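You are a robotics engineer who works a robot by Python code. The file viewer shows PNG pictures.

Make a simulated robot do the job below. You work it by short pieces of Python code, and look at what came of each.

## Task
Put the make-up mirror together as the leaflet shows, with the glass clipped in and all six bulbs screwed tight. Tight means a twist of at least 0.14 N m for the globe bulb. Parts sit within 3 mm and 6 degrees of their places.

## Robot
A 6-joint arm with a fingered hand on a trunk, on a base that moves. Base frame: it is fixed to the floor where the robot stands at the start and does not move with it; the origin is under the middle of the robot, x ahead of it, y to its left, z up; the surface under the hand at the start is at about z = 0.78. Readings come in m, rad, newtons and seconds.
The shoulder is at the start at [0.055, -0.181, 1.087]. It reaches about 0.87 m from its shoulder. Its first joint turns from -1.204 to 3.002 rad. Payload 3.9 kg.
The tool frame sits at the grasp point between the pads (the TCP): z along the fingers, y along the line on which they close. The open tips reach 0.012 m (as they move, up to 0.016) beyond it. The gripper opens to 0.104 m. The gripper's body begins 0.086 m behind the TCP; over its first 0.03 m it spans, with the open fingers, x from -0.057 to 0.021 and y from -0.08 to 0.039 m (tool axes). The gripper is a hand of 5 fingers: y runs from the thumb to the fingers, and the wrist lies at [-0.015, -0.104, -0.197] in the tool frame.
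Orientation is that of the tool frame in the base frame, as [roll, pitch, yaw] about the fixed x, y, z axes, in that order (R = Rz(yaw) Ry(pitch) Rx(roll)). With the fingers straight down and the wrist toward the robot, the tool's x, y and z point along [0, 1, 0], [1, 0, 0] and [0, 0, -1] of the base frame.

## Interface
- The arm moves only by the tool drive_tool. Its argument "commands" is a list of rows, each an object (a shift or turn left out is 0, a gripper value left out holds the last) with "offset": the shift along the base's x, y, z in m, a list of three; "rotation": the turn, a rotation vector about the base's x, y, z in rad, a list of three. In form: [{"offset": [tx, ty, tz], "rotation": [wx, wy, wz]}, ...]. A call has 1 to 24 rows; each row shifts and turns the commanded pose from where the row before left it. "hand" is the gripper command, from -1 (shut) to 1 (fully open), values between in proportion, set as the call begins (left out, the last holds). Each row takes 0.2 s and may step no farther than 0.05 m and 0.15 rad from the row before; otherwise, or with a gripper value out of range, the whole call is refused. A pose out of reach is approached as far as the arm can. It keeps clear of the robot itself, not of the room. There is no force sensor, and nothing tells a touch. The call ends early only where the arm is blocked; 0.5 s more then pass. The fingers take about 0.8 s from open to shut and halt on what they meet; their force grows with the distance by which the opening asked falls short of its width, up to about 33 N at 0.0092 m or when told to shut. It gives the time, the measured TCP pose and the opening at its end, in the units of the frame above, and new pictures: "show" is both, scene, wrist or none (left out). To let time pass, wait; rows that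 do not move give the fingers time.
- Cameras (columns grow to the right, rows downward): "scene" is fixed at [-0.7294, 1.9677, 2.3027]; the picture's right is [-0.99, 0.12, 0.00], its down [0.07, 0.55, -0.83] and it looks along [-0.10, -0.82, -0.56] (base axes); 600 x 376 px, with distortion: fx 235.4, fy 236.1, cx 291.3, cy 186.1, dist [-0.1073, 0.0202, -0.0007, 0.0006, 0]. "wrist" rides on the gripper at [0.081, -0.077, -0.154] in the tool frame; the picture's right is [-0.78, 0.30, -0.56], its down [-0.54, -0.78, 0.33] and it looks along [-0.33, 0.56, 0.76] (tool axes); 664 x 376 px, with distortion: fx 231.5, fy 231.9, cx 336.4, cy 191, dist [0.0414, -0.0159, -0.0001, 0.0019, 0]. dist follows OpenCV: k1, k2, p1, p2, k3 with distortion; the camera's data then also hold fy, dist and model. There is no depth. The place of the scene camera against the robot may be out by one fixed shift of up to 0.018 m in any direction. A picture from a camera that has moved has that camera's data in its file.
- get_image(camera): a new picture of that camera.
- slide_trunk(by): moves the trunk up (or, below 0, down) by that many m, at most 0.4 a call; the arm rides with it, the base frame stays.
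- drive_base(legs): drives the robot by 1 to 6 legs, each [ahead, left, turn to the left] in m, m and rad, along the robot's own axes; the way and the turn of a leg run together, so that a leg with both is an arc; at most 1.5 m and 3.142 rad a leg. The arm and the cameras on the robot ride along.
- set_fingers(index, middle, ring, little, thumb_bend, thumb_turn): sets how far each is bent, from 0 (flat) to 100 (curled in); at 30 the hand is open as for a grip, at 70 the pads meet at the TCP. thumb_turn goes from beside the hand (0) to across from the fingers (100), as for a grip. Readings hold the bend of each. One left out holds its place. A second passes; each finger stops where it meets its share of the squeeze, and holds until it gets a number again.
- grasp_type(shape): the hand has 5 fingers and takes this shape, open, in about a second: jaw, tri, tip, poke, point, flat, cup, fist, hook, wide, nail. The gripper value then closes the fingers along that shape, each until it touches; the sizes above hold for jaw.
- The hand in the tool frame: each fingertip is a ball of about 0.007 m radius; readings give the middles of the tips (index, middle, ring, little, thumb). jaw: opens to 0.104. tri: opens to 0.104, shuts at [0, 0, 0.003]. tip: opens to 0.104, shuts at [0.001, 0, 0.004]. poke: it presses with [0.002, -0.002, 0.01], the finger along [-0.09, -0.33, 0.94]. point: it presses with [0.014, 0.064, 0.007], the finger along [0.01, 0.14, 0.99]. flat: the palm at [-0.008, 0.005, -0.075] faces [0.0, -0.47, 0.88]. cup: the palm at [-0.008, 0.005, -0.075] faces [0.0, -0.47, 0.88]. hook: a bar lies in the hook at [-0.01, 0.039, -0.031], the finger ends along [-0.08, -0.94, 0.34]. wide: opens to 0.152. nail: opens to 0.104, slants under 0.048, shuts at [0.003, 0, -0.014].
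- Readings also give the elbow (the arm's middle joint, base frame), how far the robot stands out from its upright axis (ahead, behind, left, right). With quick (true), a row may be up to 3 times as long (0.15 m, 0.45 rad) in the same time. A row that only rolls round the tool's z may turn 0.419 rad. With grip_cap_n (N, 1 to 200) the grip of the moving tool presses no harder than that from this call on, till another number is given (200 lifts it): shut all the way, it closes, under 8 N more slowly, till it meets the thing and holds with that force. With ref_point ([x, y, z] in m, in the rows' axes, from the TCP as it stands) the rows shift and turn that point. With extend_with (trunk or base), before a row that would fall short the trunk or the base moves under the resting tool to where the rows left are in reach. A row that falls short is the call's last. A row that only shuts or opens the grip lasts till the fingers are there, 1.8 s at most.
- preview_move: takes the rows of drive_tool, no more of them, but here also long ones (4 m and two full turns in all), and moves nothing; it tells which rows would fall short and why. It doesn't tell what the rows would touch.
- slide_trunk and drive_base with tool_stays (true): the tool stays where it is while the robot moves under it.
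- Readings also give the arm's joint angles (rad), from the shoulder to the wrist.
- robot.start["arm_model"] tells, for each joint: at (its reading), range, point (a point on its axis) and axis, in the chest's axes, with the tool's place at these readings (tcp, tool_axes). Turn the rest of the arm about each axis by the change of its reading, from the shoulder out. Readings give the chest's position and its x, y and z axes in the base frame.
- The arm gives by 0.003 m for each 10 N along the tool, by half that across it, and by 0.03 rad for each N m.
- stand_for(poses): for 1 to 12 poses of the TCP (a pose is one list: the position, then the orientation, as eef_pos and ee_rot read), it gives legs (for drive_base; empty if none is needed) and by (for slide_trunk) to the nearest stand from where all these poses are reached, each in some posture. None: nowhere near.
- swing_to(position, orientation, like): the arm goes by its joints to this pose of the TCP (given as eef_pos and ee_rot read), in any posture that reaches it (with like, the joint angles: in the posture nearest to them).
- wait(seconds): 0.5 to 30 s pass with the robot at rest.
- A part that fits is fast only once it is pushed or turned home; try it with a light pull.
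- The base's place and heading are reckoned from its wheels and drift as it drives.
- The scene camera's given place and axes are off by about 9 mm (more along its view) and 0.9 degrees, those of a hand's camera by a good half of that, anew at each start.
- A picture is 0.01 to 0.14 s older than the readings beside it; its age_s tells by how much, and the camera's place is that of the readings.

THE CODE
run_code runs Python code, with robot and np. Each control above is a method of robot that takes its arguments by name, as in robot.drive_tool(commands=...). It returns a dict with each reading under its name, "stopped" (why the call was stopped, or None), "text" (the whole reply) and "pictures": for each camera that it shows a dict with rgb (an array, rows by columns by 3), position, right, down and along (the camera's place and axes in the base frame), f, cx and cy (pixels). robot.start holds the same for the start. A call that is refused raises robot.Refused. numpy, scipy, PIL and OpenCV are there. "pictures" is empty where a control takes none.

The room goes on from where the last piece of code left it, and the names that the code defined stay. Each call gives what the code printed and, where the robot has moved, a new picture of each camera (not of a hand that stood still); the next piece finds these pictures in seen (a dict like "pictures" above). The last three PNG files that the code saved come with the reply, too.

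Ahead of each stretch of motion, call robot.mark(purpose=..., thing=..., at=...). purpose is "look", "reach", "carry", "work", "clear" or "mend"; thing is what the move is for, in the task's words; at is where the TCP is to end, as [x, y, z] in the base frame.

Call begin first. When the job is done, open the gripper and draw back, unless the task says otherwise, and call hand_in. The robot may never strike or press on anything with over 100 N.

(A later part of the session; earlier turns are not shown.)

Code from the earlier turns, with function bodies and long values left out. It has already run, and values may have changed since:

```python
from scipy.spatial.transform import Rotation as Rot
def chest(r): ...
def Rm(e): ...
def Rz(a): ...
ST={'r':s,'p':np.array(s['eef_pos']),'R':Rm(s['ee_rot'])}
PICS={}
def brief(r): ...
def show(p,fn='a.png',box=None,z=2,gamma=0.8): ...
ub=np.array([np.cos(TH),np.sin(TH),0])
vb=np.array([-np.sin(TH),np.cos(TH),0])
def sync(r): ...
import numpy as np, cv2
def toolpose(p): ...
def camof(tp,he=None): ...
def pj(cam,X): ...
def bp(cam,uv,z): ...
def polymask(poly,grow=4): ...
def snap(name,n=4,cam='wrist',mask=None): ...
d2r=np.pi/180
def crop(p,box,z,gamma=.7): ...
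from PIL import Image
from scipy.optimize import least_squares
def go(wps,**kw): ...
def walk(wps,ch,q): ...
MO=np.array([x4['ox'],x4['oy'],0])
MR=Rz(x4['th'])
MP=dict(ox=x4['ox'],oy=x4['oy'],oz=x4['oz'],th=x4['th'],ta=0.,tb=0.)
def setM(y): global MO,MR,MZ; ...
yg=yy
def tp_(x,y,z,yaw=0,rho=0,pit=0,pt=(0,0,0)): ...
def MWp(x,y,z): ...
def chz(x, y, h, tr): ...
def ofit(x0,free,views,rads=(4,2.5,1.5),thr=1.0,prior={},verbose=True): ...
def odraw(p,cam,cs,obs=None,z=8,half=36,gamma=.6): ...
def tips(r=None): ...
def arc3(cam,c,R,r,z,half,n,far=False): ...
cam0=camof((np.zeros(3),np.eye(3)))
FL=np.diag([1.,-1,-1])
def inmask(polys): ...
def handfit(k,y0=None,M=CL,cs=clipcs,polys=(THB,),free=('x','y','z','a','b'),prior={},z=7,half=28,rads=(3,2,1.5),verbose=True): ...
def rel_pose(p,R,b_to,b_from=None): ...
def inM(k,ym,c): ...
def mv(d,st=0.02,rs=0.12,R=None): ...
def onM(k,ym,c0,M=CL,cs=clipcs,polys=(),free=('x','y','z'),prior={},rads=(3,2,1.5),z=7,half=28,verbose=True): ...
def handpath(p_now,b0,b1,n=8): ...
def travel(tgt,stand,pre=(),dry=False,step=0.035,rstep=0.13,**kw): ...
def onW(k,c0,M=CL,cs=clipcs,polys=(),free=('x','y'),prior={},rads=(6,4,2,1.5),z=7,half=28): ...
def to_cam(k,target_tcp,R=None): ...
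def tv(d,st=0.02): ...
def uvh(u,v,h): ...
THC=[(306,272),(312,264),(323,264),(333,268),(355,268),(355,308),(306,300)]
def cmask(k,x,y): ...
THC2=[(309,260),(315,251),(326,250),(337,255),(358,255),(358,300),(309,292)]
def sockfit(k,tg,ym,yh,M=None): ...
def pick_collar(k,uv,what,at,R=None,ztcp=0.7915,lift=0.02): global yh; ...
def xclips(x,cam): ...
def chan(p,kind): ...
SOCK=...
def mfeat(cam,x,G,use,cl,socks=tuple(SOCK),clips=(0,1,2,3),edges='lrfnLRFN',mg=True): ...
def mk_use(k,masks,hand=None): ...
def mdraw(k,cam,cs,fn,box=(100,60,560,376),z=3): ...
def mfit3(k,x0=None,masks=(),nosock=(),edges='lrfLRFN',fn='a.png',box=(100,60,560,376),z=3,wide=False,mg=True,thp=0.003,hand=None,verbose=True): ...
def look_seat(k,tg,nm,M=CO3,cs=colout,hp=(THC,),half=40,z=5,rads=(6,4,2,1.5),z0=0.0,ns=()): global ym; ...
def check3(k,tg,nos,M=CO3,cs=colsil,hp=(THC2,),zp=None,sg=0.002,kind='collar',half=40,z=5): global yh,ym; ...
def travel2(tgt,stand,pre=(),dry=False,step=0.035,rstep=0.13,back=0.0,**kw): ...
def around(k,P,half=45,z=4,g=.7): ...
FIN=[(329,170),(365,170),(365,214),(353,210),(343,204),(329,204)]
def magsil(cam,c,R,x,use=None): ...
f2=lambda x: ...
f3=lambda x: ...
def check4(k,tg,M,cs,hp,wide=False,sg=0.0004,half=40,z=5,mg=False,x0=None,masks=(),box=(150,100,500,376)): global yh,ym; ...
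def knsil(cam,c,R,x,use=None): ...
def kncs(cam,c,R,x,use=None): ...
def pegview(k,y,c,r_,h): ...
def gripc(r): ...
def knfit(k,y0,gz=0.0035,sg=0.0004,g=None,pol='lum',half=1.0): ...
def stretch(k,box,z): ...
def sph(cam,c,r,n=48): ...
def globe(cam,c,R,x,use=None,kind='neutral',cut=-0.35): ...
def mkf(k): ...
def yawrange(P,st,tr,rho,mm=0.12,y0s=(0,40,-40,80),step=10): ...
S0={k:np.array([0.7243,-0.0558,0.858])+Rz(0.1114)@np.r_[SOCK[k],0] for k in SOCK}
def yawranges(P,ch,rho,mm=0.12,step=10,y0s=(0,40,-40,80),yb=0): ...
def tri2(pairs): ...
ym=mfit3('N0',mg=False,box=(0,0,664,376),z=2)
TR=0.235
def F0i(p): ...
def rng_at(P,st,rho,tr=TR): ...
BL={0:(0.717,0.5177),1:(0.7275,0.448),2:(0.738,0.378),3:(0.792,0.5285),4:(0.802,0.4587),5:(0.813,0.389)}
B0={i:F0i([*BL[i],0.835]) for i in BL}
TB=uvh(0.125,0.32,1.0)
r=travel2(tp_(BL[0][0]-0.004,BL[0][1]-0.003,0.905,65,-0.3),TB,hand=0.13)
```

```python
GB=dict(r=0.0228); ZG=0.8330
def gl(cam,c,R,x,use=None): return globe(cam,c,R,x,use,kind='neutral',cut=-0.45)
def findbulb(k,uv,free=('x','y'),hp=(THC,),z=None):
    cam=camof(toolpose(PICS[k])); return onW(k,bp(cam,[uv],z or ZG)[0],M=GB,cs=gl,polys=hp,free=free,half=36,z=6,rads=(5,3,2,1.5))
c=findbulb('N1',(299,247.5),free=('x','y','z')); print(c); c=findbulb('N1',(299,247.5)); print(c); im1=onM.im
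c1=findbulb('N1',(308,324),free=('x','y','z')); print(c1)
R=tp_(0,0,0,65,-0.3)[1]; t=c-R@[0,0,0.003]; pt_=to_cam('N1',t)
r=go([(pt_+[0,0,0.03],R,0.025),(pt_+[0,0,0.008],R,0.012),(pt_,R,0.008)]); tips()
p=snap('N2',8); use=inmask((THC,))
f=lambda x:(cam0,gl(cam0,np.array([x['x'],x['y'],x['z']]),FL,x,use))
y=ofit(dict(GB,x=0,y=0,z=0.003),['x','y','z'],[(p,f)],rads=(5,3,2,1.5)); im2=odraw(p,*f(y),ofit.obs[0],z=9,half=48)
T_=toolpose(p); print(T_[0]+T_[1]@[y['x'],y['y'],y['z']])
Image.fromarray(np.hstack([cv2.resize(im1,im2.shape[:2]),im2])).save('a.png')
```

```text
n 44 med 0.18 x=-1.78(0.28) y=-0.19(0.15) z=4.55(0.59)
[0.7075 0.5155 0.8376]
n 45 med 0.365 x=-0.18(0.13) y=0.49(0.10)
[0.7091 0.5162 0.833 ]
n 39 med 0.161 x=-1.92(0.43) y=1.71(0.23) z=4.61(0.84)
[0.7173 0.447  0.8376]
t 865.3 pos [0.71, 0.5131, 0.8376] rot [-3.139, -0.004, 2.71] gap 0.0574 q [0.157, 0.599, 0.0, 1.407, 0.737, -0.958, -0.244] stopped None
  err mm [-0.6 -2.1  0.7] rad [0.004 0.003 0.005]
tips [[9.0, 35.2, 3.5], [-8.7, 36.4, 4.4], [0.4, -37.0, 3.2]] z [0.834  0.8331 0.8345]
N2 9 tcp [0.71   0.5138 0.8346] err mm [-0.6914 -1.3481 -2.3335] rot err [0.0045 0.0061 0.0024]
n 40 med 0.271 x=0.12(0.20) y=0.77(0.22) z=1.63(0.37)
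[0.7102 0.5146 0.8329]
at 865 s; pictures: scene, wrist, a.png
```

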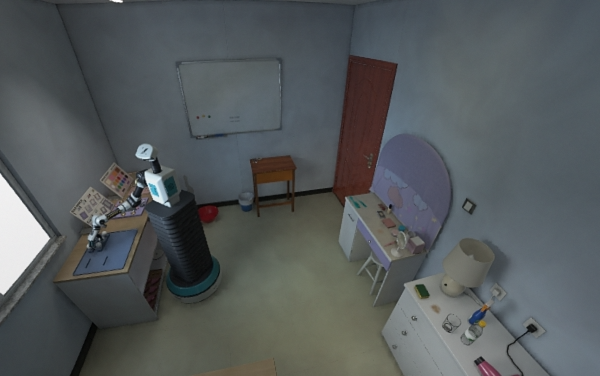

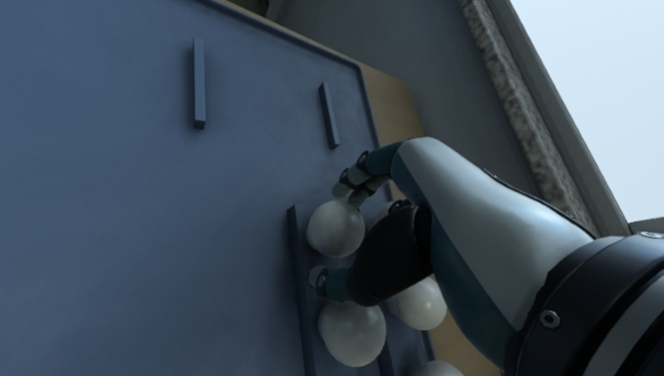

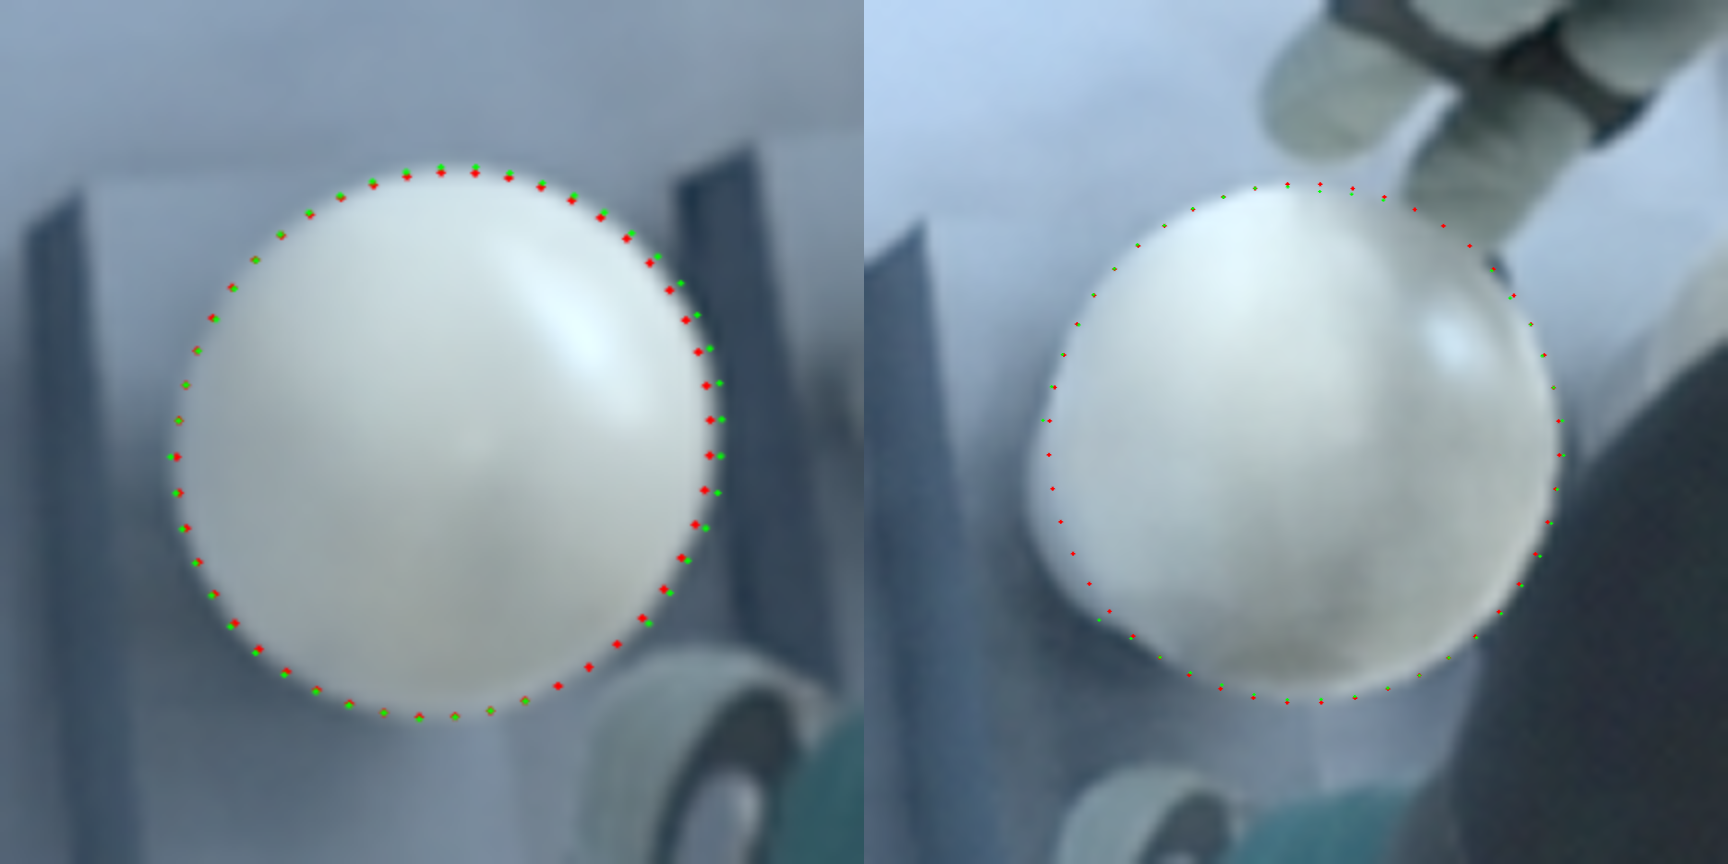

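```python
r=go([tv([0,0,0])]*3,hand=-1,grip_cap_n=7,quiet=True); tips(); pa=snap('N3',6)
robot.mark(purpose='carry',thing='globe bulb 1',at=[round(float(v),3) for v in MWp(*SOCK['FR'],0.06)])
r=go([mv([0,0,0.008],0.004),mv([0,0,0.024],0.008),mv([-0.004,0.002,0.05],0.014)]); tips(); p=snap('N4',12)
Image.fromarray(np.hstack([crop(PICS[k],(280,185,380,285),7,.6) for k in ('N3','N4')])).save('a.png')
```

```text
tips [[9.6, 25.4, 3.9], [-9.9, 25.6, 4.0], [-0.1, -27.7, 2.7]] z [0.8338 0.8336 0.8351]
N3 7 tcp [0.71   0.5137 0.8347] err mm [-0.6649 -1.4818 -2.2576] rot err [0.0043 0.0053 0.0023]
t 868.8 pos [0.7063, 0.5153, 0.8867] rot [-3.14, -0.001, 2.705] gap 0.0376 q [0.129, 0.672, 0.0, 1.566, 0.745, -1.052, -0.126] stopped None
  err mm [-0.1 -1.3 -0.2] rad [ 0.004 -0.001 -0.   ]
tips [[9.6, 25.4, 3.9], [-9.9, 25.6, 4.0], [-0.1, -27.7, 2.7]] z [0.8828 0.8826 0.884 ]
N4 13 tcp [0.7049 0.5156 0.8864] err mm [-1.5227 -1.0276 -0.5141] rot err [ 0.0057  0.0054 -0.0008]
at 869 s; pictures: scene, wrist, a.png
```

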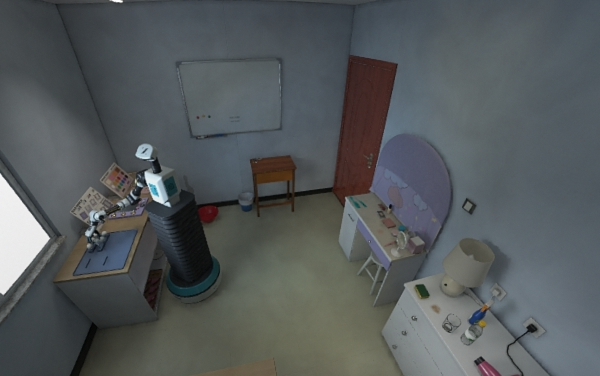

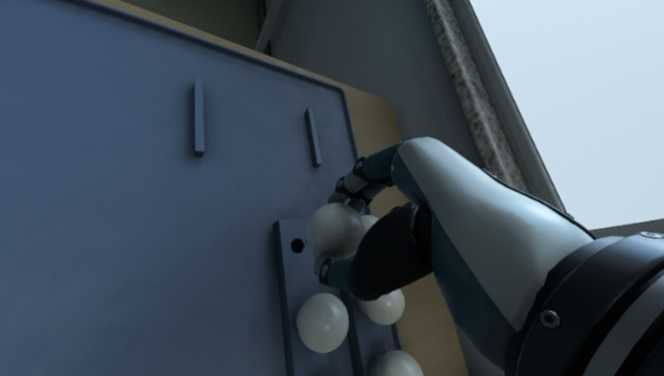

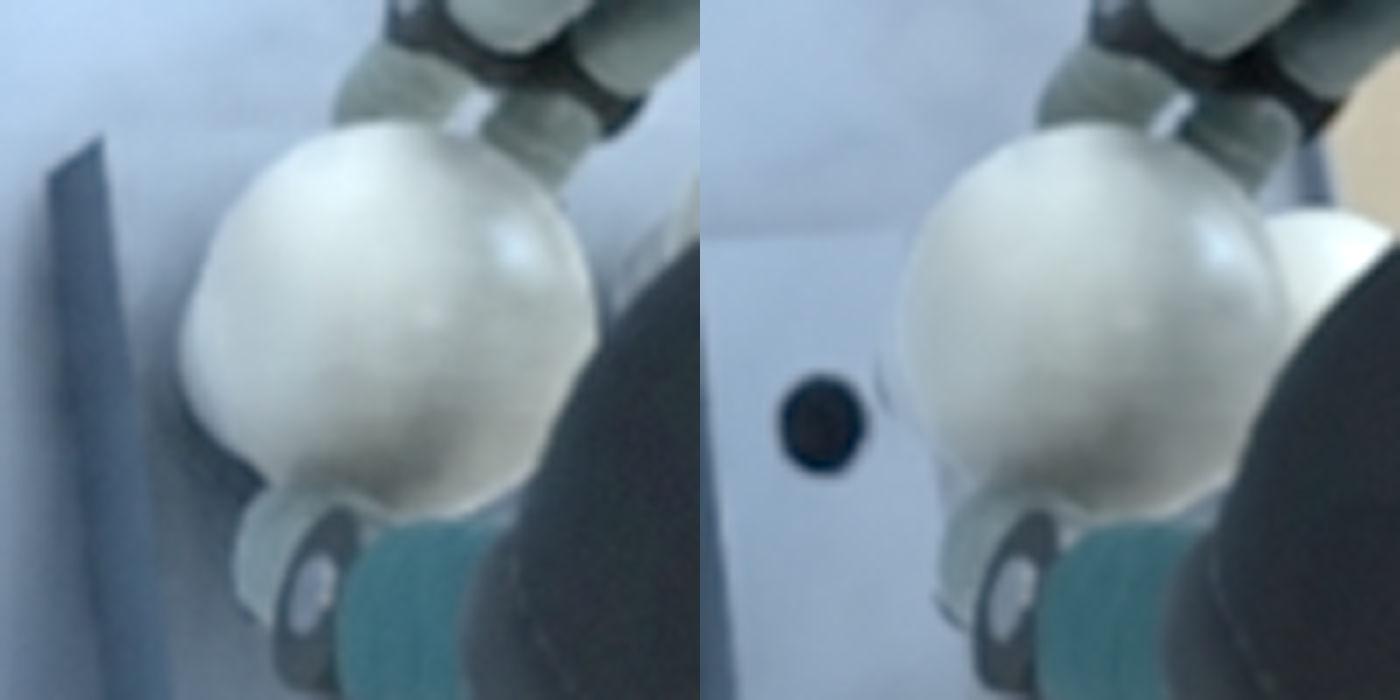

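```python
def neck(cam,c,R,x,use=None,kind='lumg',n=14,half=0.95):
    X,N=arc3(cam,c,R,x['rn'],-x['dn'],half,n); v=X-cam[0]; v/=np.linalg.norm(v,axis=1,keepdims=True); T=np.cross(R[:,2],N); Nn=np.cross(T,v); Nn*=np.sign((Nn*N).sum(1))[:,None]; Nn/=np.linalg.norm(Nn,axis=1,keepdims=True)
    return [(X,Nn,kind,use)]
# side views of standing bulbs: neck bottom radius and depth
x0=dict(r=0.0228,z=0.833,rn=0.0115,dn=0.031); views=[]
pts3={'H4':[(424,67),(451,87)],'F1':[(245.5,50),(299,102)],'F2':[(343,60)],'L2':[(443,110)]}; cams={k:camof(toolpose(PICS[k])) for k in pts3}
for k in pts3:
    for i,uv in enumerate(pts3[k]): d=bp(cams[k],[uv],0.833)[0]; x0[f'x{k}{i}']=d[0]; x0[f'y{k}{i}']=d[1]
def mkf(k): 
    def f(x):
        cs=[]
        for i in range(len(pts3[k])):
            c=np.array([x[f'x{k}{i}'],x[f'y{k}{i}'],x['z']]); cs+=globe(cams[k],c,np.eye(3),x,kind='lumg',cut=-0.2)+neck(cams[k],c,np.eye(3),x,kind='neutral',half=1.3)
        return cams[k],cs
    return f
V=[(PICS[k],mkf(k)) for k in pts3]; yb=ofit(x0,[q for q in x0 if q!='z'],V,rads=(3,2,1.5),thr=1.5); ims=[]
for (p,f),ob in zip(V,ofit.obs):
    cam,cs=f(yb); m=pj(cam,cs[0][0]).mean(0).round().astype(int); m=np.clip(m,[45,45],[619,331]); a=crop(p,(m[0]-45,m[1]-45,m[0]+45,m[1]+45),5,.7).copy()
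    for c in cs:
        for q in pj(cam,c[0]): cv2.circle(a,tuple(((q-m+45+.5)*5).astype(int)),1,(255,0,0),-1)
    ims.append(a)
Image.fromarray(np.hstack(ims)).save('a.png')
cam=camof(toolpose(PICS['N4'])); print('hole',bp(cam,[(297,245)],0.833-yb['dn']),np.linalg.norm(np.diff(bp(cam,[(297,238),(297,252)],0.833-yb['dn']),axis=0)))
```

```text
n 248 med 0.121 r=22.81(0.04) rn=12.54(0.22) dn=29.07(0.26) xH40=736.46(0.27) yH40=370.86(0.45) xH41=810.63(0.28) yH41=381.00(0.36) xF10=717.79(0.13) yF10=508.26(0.09) xF11=728.39(0.15) yF11=438.29(0.09) xF20=725.27(0.17) yF20=439.55(0.07) xL20=715.71(0.30) yL20=516.90(0.09)
hole [[0.7071 0.5151 0.8039]] 0.014795889601081387
at 869 s; pictures: a.png
```

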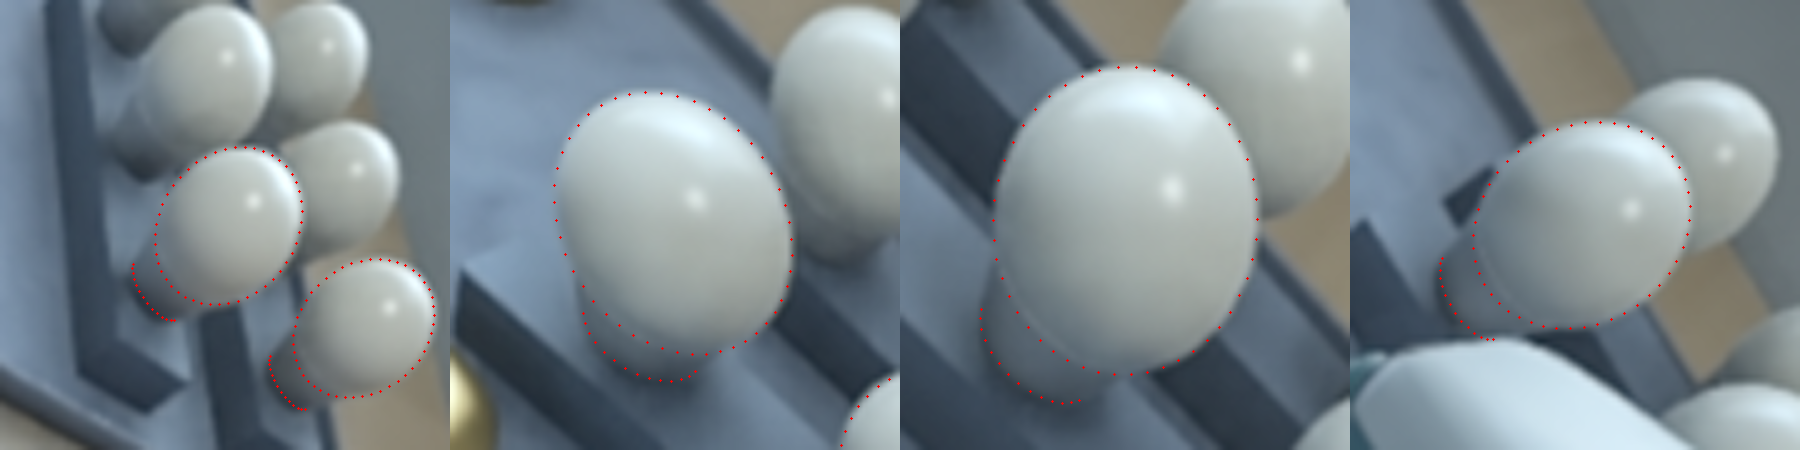

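```python
GB=dict(r=0.0228,rn=0.0125,dn=0.029)
def bulbcs(cam,c,R,x,use=None): return globe(cam,c,R,x,use,kind='neutral',cut=-0.42)+neck(cam,c,R,x,use,kind='neutral',half=0.9)
ims=[]
for k,hp in (('N2',(THC,)),('N3',(THC2,FIN)),('N4',(THC2,FIN))):
    y=handfit(k,dict(x=0,y=0,z=0.002,a=0,b=0),M=GB,cs=bulbcs,polys=hp,prior={'a':(0,0.03),'b':(0,0.03)},half=38,z=7,rads=(3,2,1.5)); ims.append(handfit.im); print(gripc(PICS[k]['r']))
Image.fromarray(np.hstack(ims)).save('a.png')
def chv(k,kind,box,z):
    a=chan(PICS[k],kind)[box[1]:box[3],box[0]:box[2]]; lo,hi=np.percentile(a,[1,99]); return np.repeat(cv2.resize(np.clip((a-lo)/(hi-lo)*255,0,255).astype(np.uint8),None,fx=z,fy=z,interpolation=cv2.INTER_CUBIC)[...,None],3,2)
Image.fromarray(np.hstack([chv(k,kd,(296,212,336,262),10) for k,kd in (('N3','neutral'),('N3','lum'),('N4','neutral'),('N4','lum'))])).save('b.png')
```

```text
n 50 med 0.182 x=0.00(0.21) y=0.90(0.21) z=1.72(0.38) a=34.87(8.14) b=23.81(7.58)
(array([-0.0011, -0.0001,  0.0037]), np.float64(0.03702886023120124))
n 33 med 0.154 x=-0.36(0.38) y=-0.77(0.60) z=1.76(0.78) a=4.13(15.10) b=32.92(9.89)
(array([-0.0003, -0.0002,  0.0035]), np.float64(0.027495056378553633))
n 35 med 0.305 x=-1.11(0.31) y=-0.08(0.46) z=3.12(0.82) a=-61.50(10.16) b=-32.24(11.24)
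(array([-0.0003, -0.0002,  0.0035]), np.float64(0.027495056378553633))
at 869 s; pictures: a.png, b.png
```

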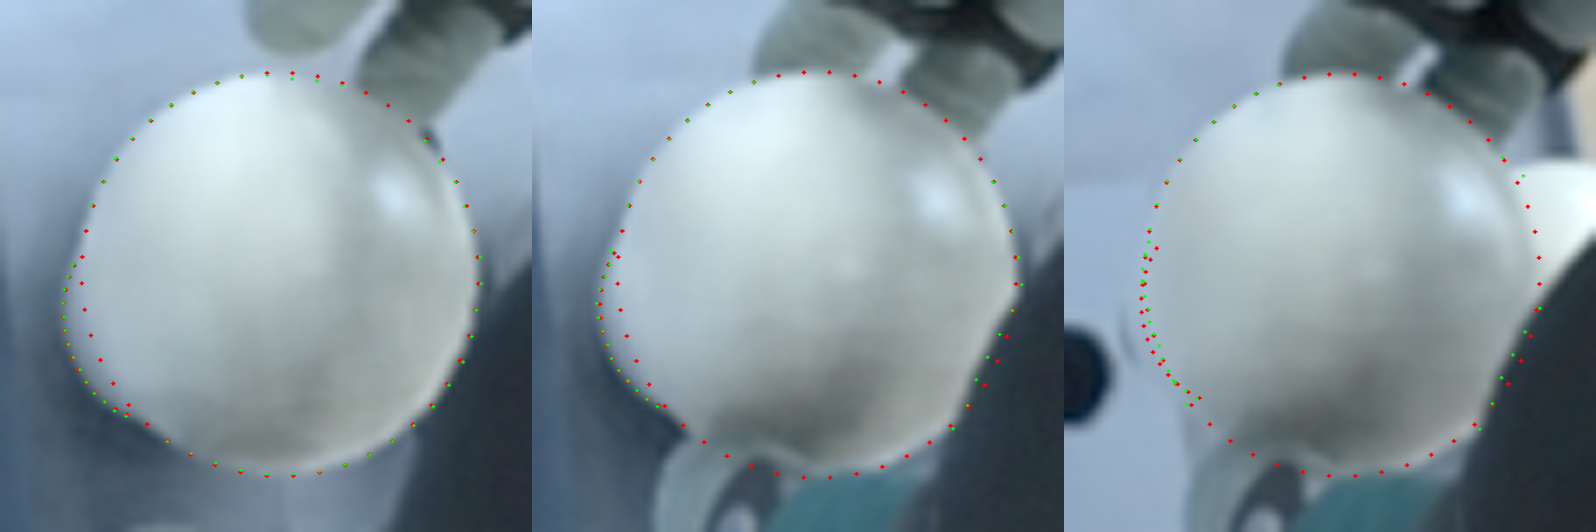

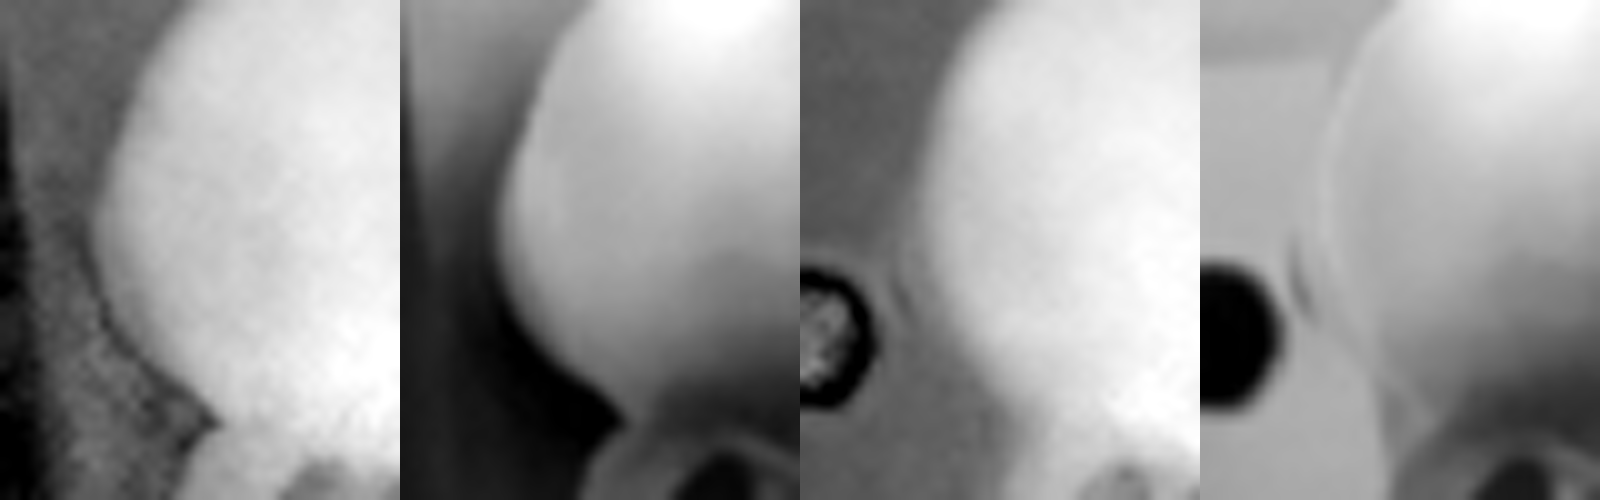

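```python
SF=uvh(0.138,-0.2,1.03); tg=np.r_[SOCK['FR'],0]; P=MWp(0.092,-0.11,0)
R1=tp_(0,0,0,75,-0.3)[1]
r=travel(tp_(P[0],P[1],0.922,113,-0.3),SF,pre=[(ST['p']+[0,0,0.036],R1,0.02,0.1)],step=0.03,dry=True)
print(handpath(rel_pose(*tp_(P[0],P[1],0.922,113,-0.3),SF)[0],ST['r']['robot x, y, heading'],SF).round(3))
```

```text
arm to [0.748 0.365 0.922] yaw -248.3 margin 0.42 hand path x [0.75 0.76 0.77 0.78 0.79 0.8  0.81 0.82 0.83] base u max 0.143
NOT MOVED
[[ 0.748  0.365  0.113]
 [ 0.758  0.303  0.116]
 [ 0.768  0.241  0.119]
 [ 0.778  0.179  0.123]
 [ 0.788  0.117  0.126]
 [ 0.799  0.055  0.13 ]
 [ 0.81  -0.007  0.134]
 [ 0.82  -0.069  0.139]
 [ 0.831 -0.131  0.143]]
at 869 s; pictures: none, as the robot has not moved
```

```python
r=travel(tp_(P[0],P[1],0.922,113,-0.3),SF,pre=[(ST['p']+[0,0,0.036],R1,0.02,0.1)],step=0.03)
BM=polymask(np.array([(302,228),(310,208),(328,198),(350,200),(367,215),(369,245),(350,266),(322,262),(305,248)],float),1)
if r:
    tips(); p=snap('N5',10); ym=mfit3('N5',masks=[BM],wide=True,mg=False,box=(0,0,664,376),z=2); print((inM('N5',ym,[0,0.0007,0.049])[0]-tg)*1000)
    Image.fromarray(np.hstack([crop(PICS[k],(280,185,380,285),7,.6) for k in ('N4','N5')])).save('b.png')
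```

```text
arm to [0.748 0.365 0.922] yaw -248.3 margin 0.42 hand path x [0.75 0.76 0.77 0.78 0.79 0.8  0.81 0.82 0.83] base u max 0.143
t 875.5 pos [0.8198, -0.1339, 0.9218] rot [-3.135, 0.0, -2.753] gap 0.0373 q [0.14, 1.091, 0.0, 1.197, 1.691, -1.347, -1.332] stopped None
[0.1496, -0.1732, 1.041] 
tips [[9.8, 24.9, 4.1], [-9.9, 25.6, 4.0], [-0.1, -27.7, 2.7]] z [0.9175 0.9176 0.9193]
N5 11 tcp [ 0.8182 -0.1353  0.9209] err mm [-1.6183 -1.4336 -0.915 ] rot err [-0.0006  0.0047 -0.0015]
n 289 med 0.232 ox=717.69(0.05) oy=-34.80(0.06) oz=801.66(0.11) th=135.63(0.40) ta=-1.06(0.74) tb=-0.79(1.16)
[-12.7682   1.6209  70.0344]
at 876 s; pictures: scene, wrist, a.png, b.png
```

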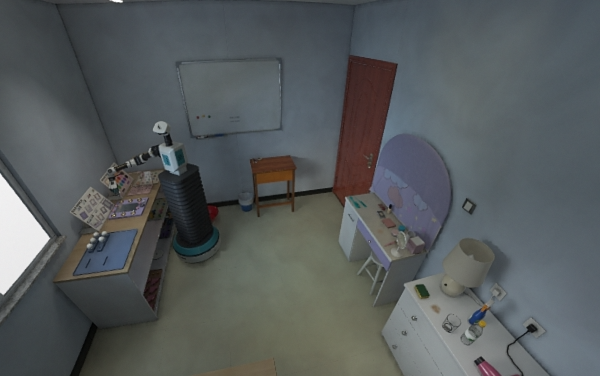

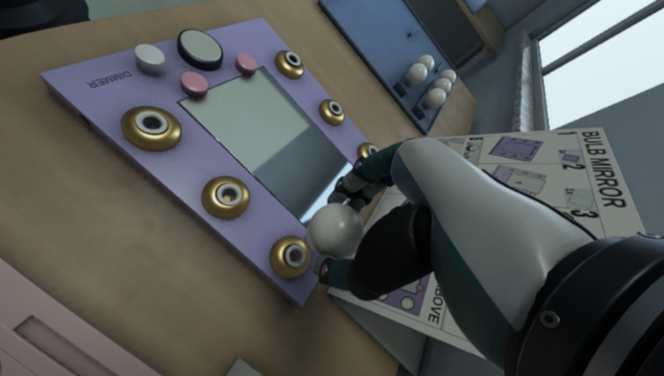

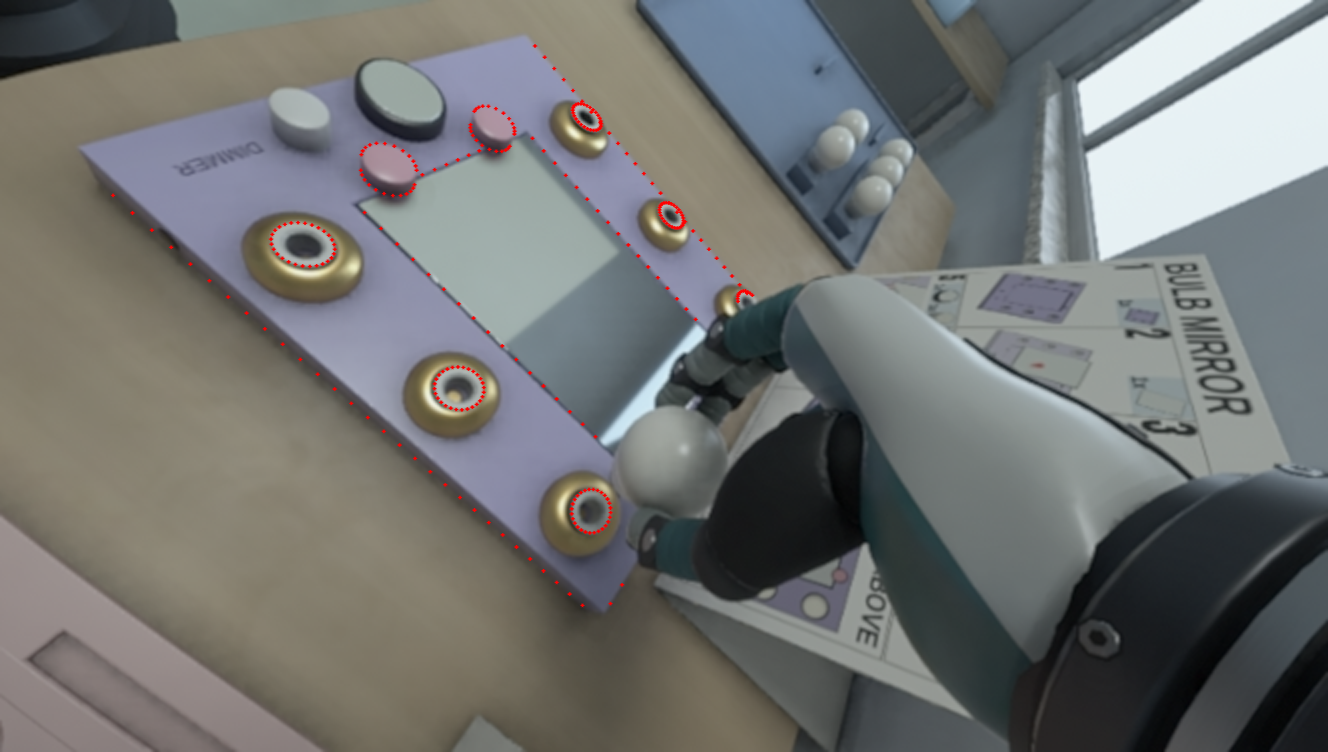

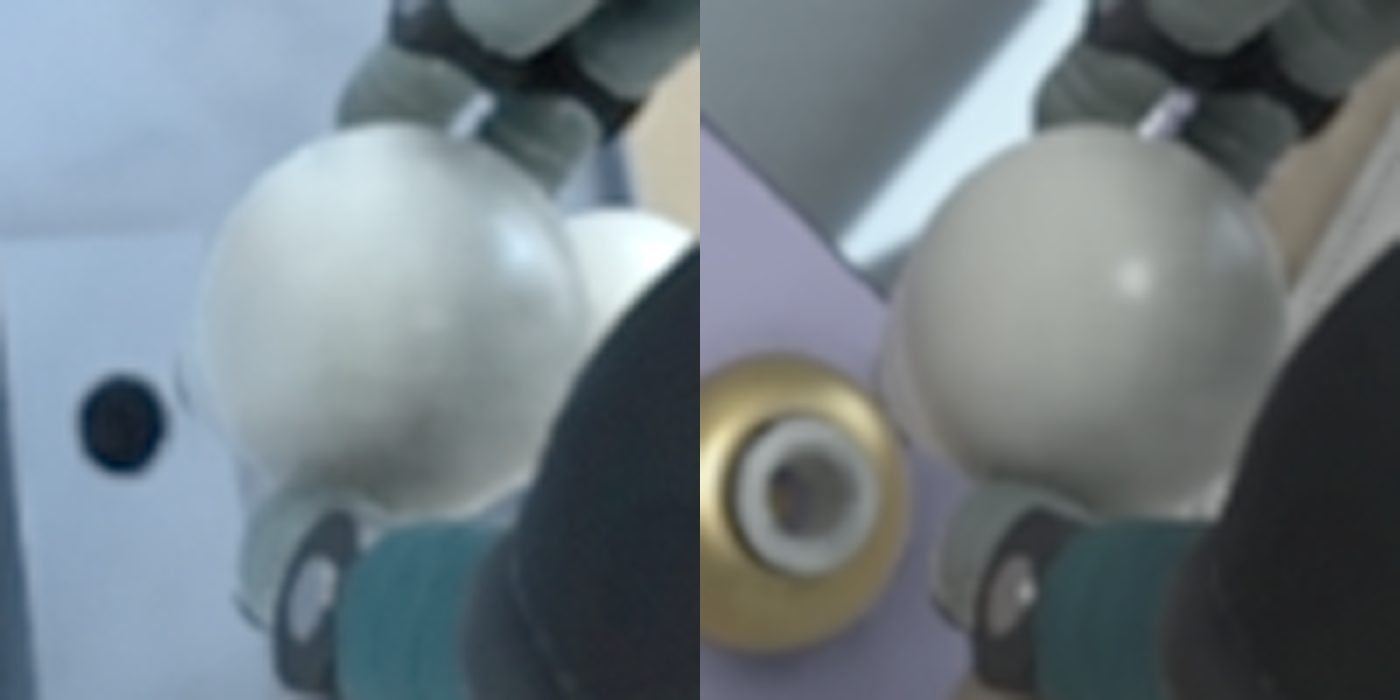

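```python
setM(dict(ym,ta=0,tb=0))
for k,s,uv in (('J3','MR',(150+236/3,100+752/3)),('J4','MR',(150+263/3,100+775/3)),('I3','NR',(150+320/3,100+788/3))):
    y=mfit3(k,dict(MP,ox=0.7255 if k[0]=='J' else 0.7228,oy=-0.0355 if k[0]=='J' else -0.0395,th=0.14),fn=None,verbose=False,nosock=('FR',) if k[0]=='J' else ('MR',),mg=False); cam=camof(toolpose(PICS[k])); S=np.array([y['ox'],y['oy'],0])+Rz(y['th'])@np.r_[SOCK[s],0]
    zs=np.arange(-0.01,0.018,0.0005); d=[np.linalg.norm(bp(cam,[(uv[0]-.5,uv[1]-.5)],y['oz']+z)[0][:2]-S[:2]) for z in zs]; print(k,zs[np.argmin(d)].round(4),round(min(d)*1000,1))
TIP=np.array([0,0.0007,0.049]); cur=inM('N5',ym,TIP)[0]; d=tg+[0,0,0.0229]-cur; print(d)
W=[mv(d+[-0.001,0,0.014],0.02),mv(d,0.007)]
print(walk([(ST['p'],ST['R'])]+W,chest(ST['r']),np.array(ST['r']['joint angles']))[0].min())
r=go(W)
def checkb(k,nos=(),box=(280,185,380,285),fit=True,masks=()):
    global ym,yg
    p=snap(k,8); ym=mfit3(k,masks=[BM]+list(masks),mg=False,nosock=nos,fn=None)
    yg=handfit(k,dict(x=0,y=-0.0007,z=0.002,a=0,b=0),M=GB,cs=gl,polys=(THC2,FIN),free=('x','y','z'),prior={'z':(0.002,0.002),'y':(-0.0007,0.001)},half=38,z=7,rads=(3,2,1.5))
    c=inM(k,ym,[yg['x'],yg['y'],yg['z']])[0]-tg; t_=inM(k,ym,TIP)[0]-tg; print('globe',(c*1000).round(2),'tip',(t_*1000).round(2),'tcp',((inM(k,ym,[0,0,0])[0]-tg)*1000).round(2)); 
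    Image.fromarray(np.hstack([crop(p,box,7,.6),cv2.resize(handfit.im,(700,700))])).save('a.png'); return t_
e=checkb('N6',('FR',))
```

```text
J3 -0.001 0.5
J4 0.001 0.2
I3 0.0035 0.6
[ 0.0128 -0.0016 -0.0471]
0.28776047417760375
t 877.6 pos [0.8339, -0.1336, 0.8727] rot [-3.137, -0.002, -2.753] gap 0.0373 q [0.342, 0.932, 0.0, 0.915, 1.503, -1.422, -1.508] stopped None
  err mm [ 1.2  0.2 -2. ] rad [ 0.001  0.003 -0.   ]
N6 9 tcp [ 0.8324 -0.1353  0.8729] err mm [-0.2998 -1.5079 -1.7734] rot err [ 0.0001  0.0061 -0.0007]
n 275 med 0.235 ox=718.07(0.07) oy=-35.21(0.05) oz=801.70(0.14) th=136.47(0.35) ta=0.14(0.71) tb=-0.13(1.05)
n 15 med 0.434 x=-1.44(0.38) y=-0.88(0.58) z=4.31(0.74)
globe [ 2.76 -0.67 66.88] tip [ 0.77  0.25 22.19] tcp [ 1.17 -0.16 71.19]
at 878 s; pictures: scene, wrist, a.png
```

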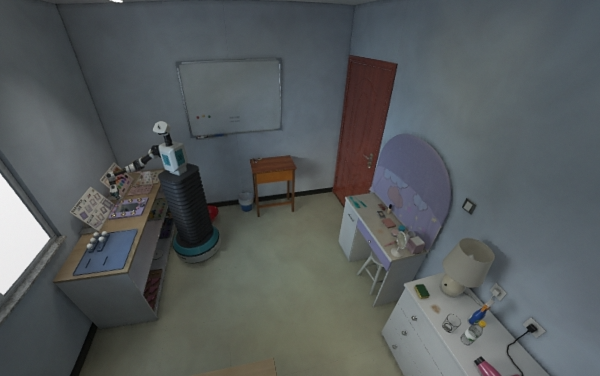

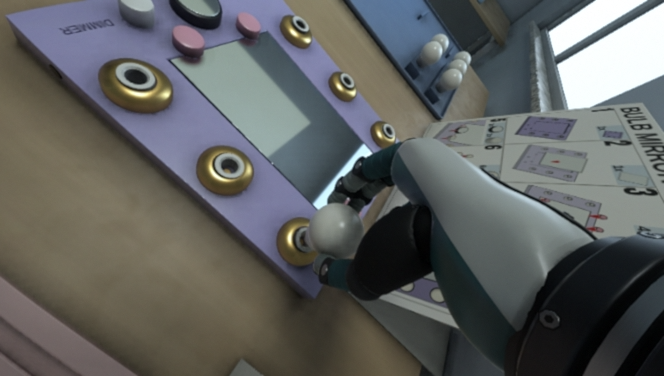

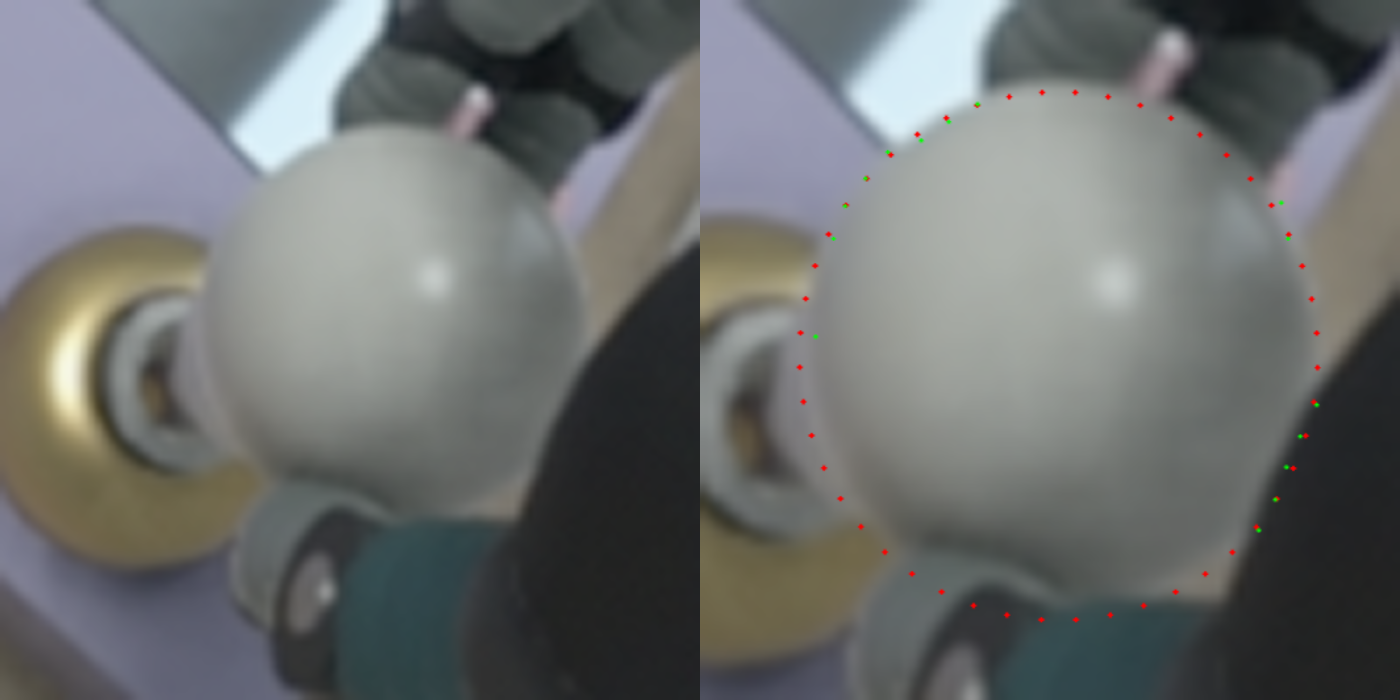

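```python
from scipy.ndimage import map_coordinates,gaussian_filter1d
PALM=[(374,225),(362,240),(352,256),(350,275),(390,275),(390,225)]
def globefit(k,y0=(0,-0.0007,0.002),r=0.0226,hp=(THC2,PALM),rads=(3,1.5,1.2),sz=0.003):
    p=PICS[k]; A=p['rgb'].astype(float); use=inmask(hp); v=np.array(y0,float)*1000; z0=v[2]
    for rad in rads:
        X,N=sph(cam0,v/1000,r,72); uv=pj(cam0,X); n=uv-pj(cam0,v[None]/1000); n/=np.linalg.norm(n,axis=1,keepdims=True); s=np.arange(-rad-1.5,rad+1.51,0.25)
        S=uv[:,None]+s[None,:,None]*n[:,None]; I=np.stack([map_coordinates(A[...,c],[S[...,1],S[...,0]],order=3) for c in range(3)],-1)
        G=np.linalg.norm(gaussian_filter1d(I,2,axis=1,order=1),axis=2)[:,6:-6]; s=s[6:-6]; j=G.argmax(1); ok=(j>0)&(j<len(s)-1)&(G.max(1)>0.4)&use(uv,X)&((X-v/1000)[:,2]<0.42*r); j=np.clip(j,1,len(s)-2); i=np.arange(72)
        a,b,c=G[i,j-1],G[i,j],G[i,j+1]; e=uv+n*(s[j]+0.25*0.5*(a-c)/(a-2*b+c-1e-9))[:,None]
        res=lambda w:np.r_[((pj(cam0,sph(cam0,w/1000,r,72)[0])-e)*n).sum(1)[ok],(w[2]-z0)/(sz*1000)]
        v=least_squares(res,v,loss='cauchy',f_scale=0.3).x
    m=np.array([335,231]); a=crop(p,(m[0]-40,m[1]-40,m[0]+40,m[1]+40),7,.7).copy()
    for q in pj(cam0,sph(cam0,v/1000,r,72)[0]): cv2.circle(a,tuple(((q-m+40+.5)*7).astype(int)),1,(255,0,0),-1)
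    for q in e[ok]: cv2.circle(a,tuple(((q-m+40+.5)*7).astype(int)),1,(0,255,0),-1)
    globefit.im=a; globefit.q=(int(ok.sum()),round(float(np.median(np.abs(res(v)))),2)); return v/1000
for k in ('N3','N4','N5','N6'): print(k,(globefit(k)*1000).round(2),globefit.q)
def checkb(k,nos=(),box=(280,185,380,285),masks=(),hp=(THC2,PALM),y0=(0,-0.0007,0.002),wide=False):
    global ym,yg
    p=snap(k,8); ym=mfit3(k,masks=[BM]+list(masks),mg=False,nosock=nos,fn=None,wide=wide); yg=globefit(k,y0,hp=hp)
    c=inM(k,ym,yg)[0]-tg; t_=inM(k,ym,TIP)[0]-tg; T_=inM(k,ym,[0,0,0]); print('in hand',(yg*1000).round(1),globefit.q,'globe',(c*1000).round(2),'tip',(t_*1000).round(2),'tcp',((T_[0]-tg)*1000).round(2)); 
    Image.fromarray(np.hstack([cv2.resize(crop(p,box,6,.6),(560,560)),globefit.im])).save('a.png'); return t_
r=go([mv([-e[0],-e[1],-0.003],0.003),mv([-e[0],-e[1],-0.013],0.0025)]); tips(); e=checkb('N7',('FR',))
```

```text
N3 [ 0.49 -1.8   0.23] (36, 0.07)
N4 [-0.33 -1.02  1.98] (34, 0.15)
N5 [-0.01 -1.72  1.09] (33, 0.12)
N6 [-0.45 -1.18  1.86] (28, 0.1)
t 879.1 pos [0.8332, -0.1343, 0.8629] rot [-3.139, 0.0, -2.75] gap 0.0374 q [0.363, 0.909, 0.0, 0.867, 1.48, -1.419, -1.543] stopped None
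  err mm [ 1.3 -0.2  1.2] rad [0.004 0.002 0.003]
tips [[9.8, 24.9, 4.1], [-8.8, 26.5, 4.3], [-0.7, -27.2, 2.9]] z [0.8587 0.8585 0.8601]
N7 9 tcp [ 0.8311 -0.1353  0.8609] err mm [-0.8185 -1.1248 -0.7182] rot err [0.0006 0.0037 0.0005]
n 270 med 0.229 ox=718.21(0.07) oy=-35.47(0.05) oz=800.08(0.12) th=136.69(0.36) ta=0.48(0.69) tb=-0.84(1.01)
in hand [-0.5 -0.2  1.8] (31, 0.22) globe [ 0.36  0.22 58.97] tip [-0.46  0.71 11.81] tcp [-0.15  0.31 60.81]
at 879 s; pictures: scene, wrist, a.png
```

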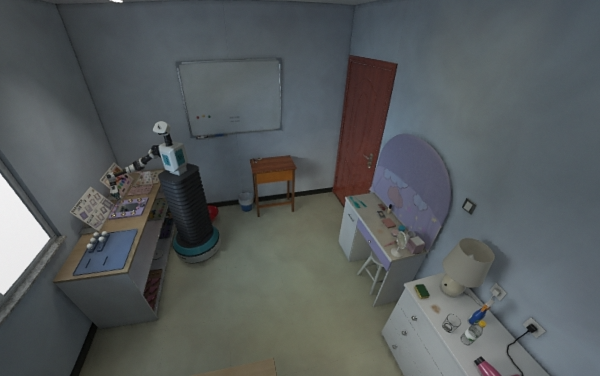

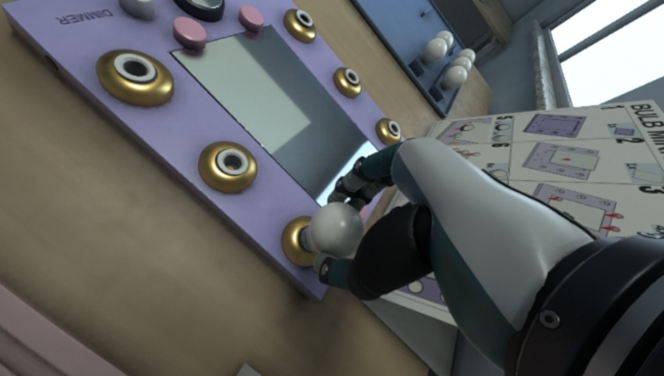

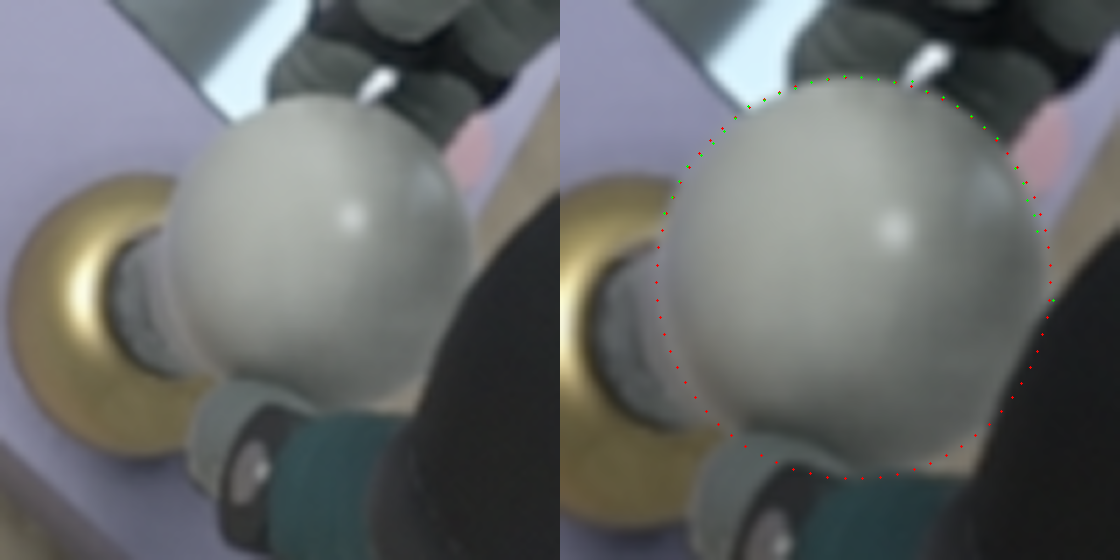

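```python
robot.mark(purpose='work',thing='globe bulb 1 (screw it in)',at=[round(float(v),3) for v in ST['p']-[0,0,0.008]])
def yaw_of(R): return np.degrees(np.arctan2(R[1,1],R[0,1]))
def turnW(deg,dz=0.0,d=(0,0),step=0.2,c=(0,-0.0005,0.002)):
    """waypoints: turn about the vertical through tool point c, sinking dz, shifting d (mirror frame)"""
    n=max(1,int(np.ceil(abs(deg)*d2r/step))); piv=ST['p']+ST['R']@np.array(c); W=[]
    for i in range(1,n+1):
        D=Rz(deg*d2r*i/n); W.append((piv+D@(ST['p']-piv)+MR@np.array([d[0],d[1],0])*min(1,i/2)+[0,0,dz*i/n],D@ST['R'],0.05,0.41))
    return W
def lag(r=None):
    r=r or ST['r']; print('yaw',round(yaw_of(ST['R']),1),'lag mm',((np.array(r['eef_pos'])-ST['p'])*1000).round(1),'mrad',(Rot.from_matrix(Rm(r['ee_rot'])@ST['R'].T).as_rotvec()*1000).round(0),'gap',r['finger_gap'],'q',np.round(r['joint angles'],2))
r=go(turnW(-40,-0.002,step=0.14),quiet=True); lag(); tips(); e=checkb('N8',('FR',))
```

```text
yaw 72.3 lag mm [0.8 0.9 2. ] mrad [ 4. -2.  5.] gap 0.0391 q [-0.17  1.08  0.    1.4   1.44 -0.74 -0.56]
tips [[8.2, 25.1, 4.0], [-9.3, 25.8, 3.2], [1.1, -26.7, 3.1]] z [0.8576 0.8584 0.8587]
N8 9 tcp [ 0.8302 -0.1341  0.8611] err mm [-2.0474 -0.0242  1.4736] rot err [0.0023 0.0023 0.0034]
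n 228 med 0.253 ox=717.33(0.05) oy=-34.49(0.05) oz=800.75(0.12) th=137.45(0.37) ta=4.04(0.96) tb=-3.95(1.01)
in hand [ 0.  -1.3 -0.8] (33, 0.04) globe [-0.57 -0.61 61.17] tip [-0.15  0.85 11.34] tcp [ 0.    0.55 60.34]
at 881 s; pictures: scene, wrist, a.png
```

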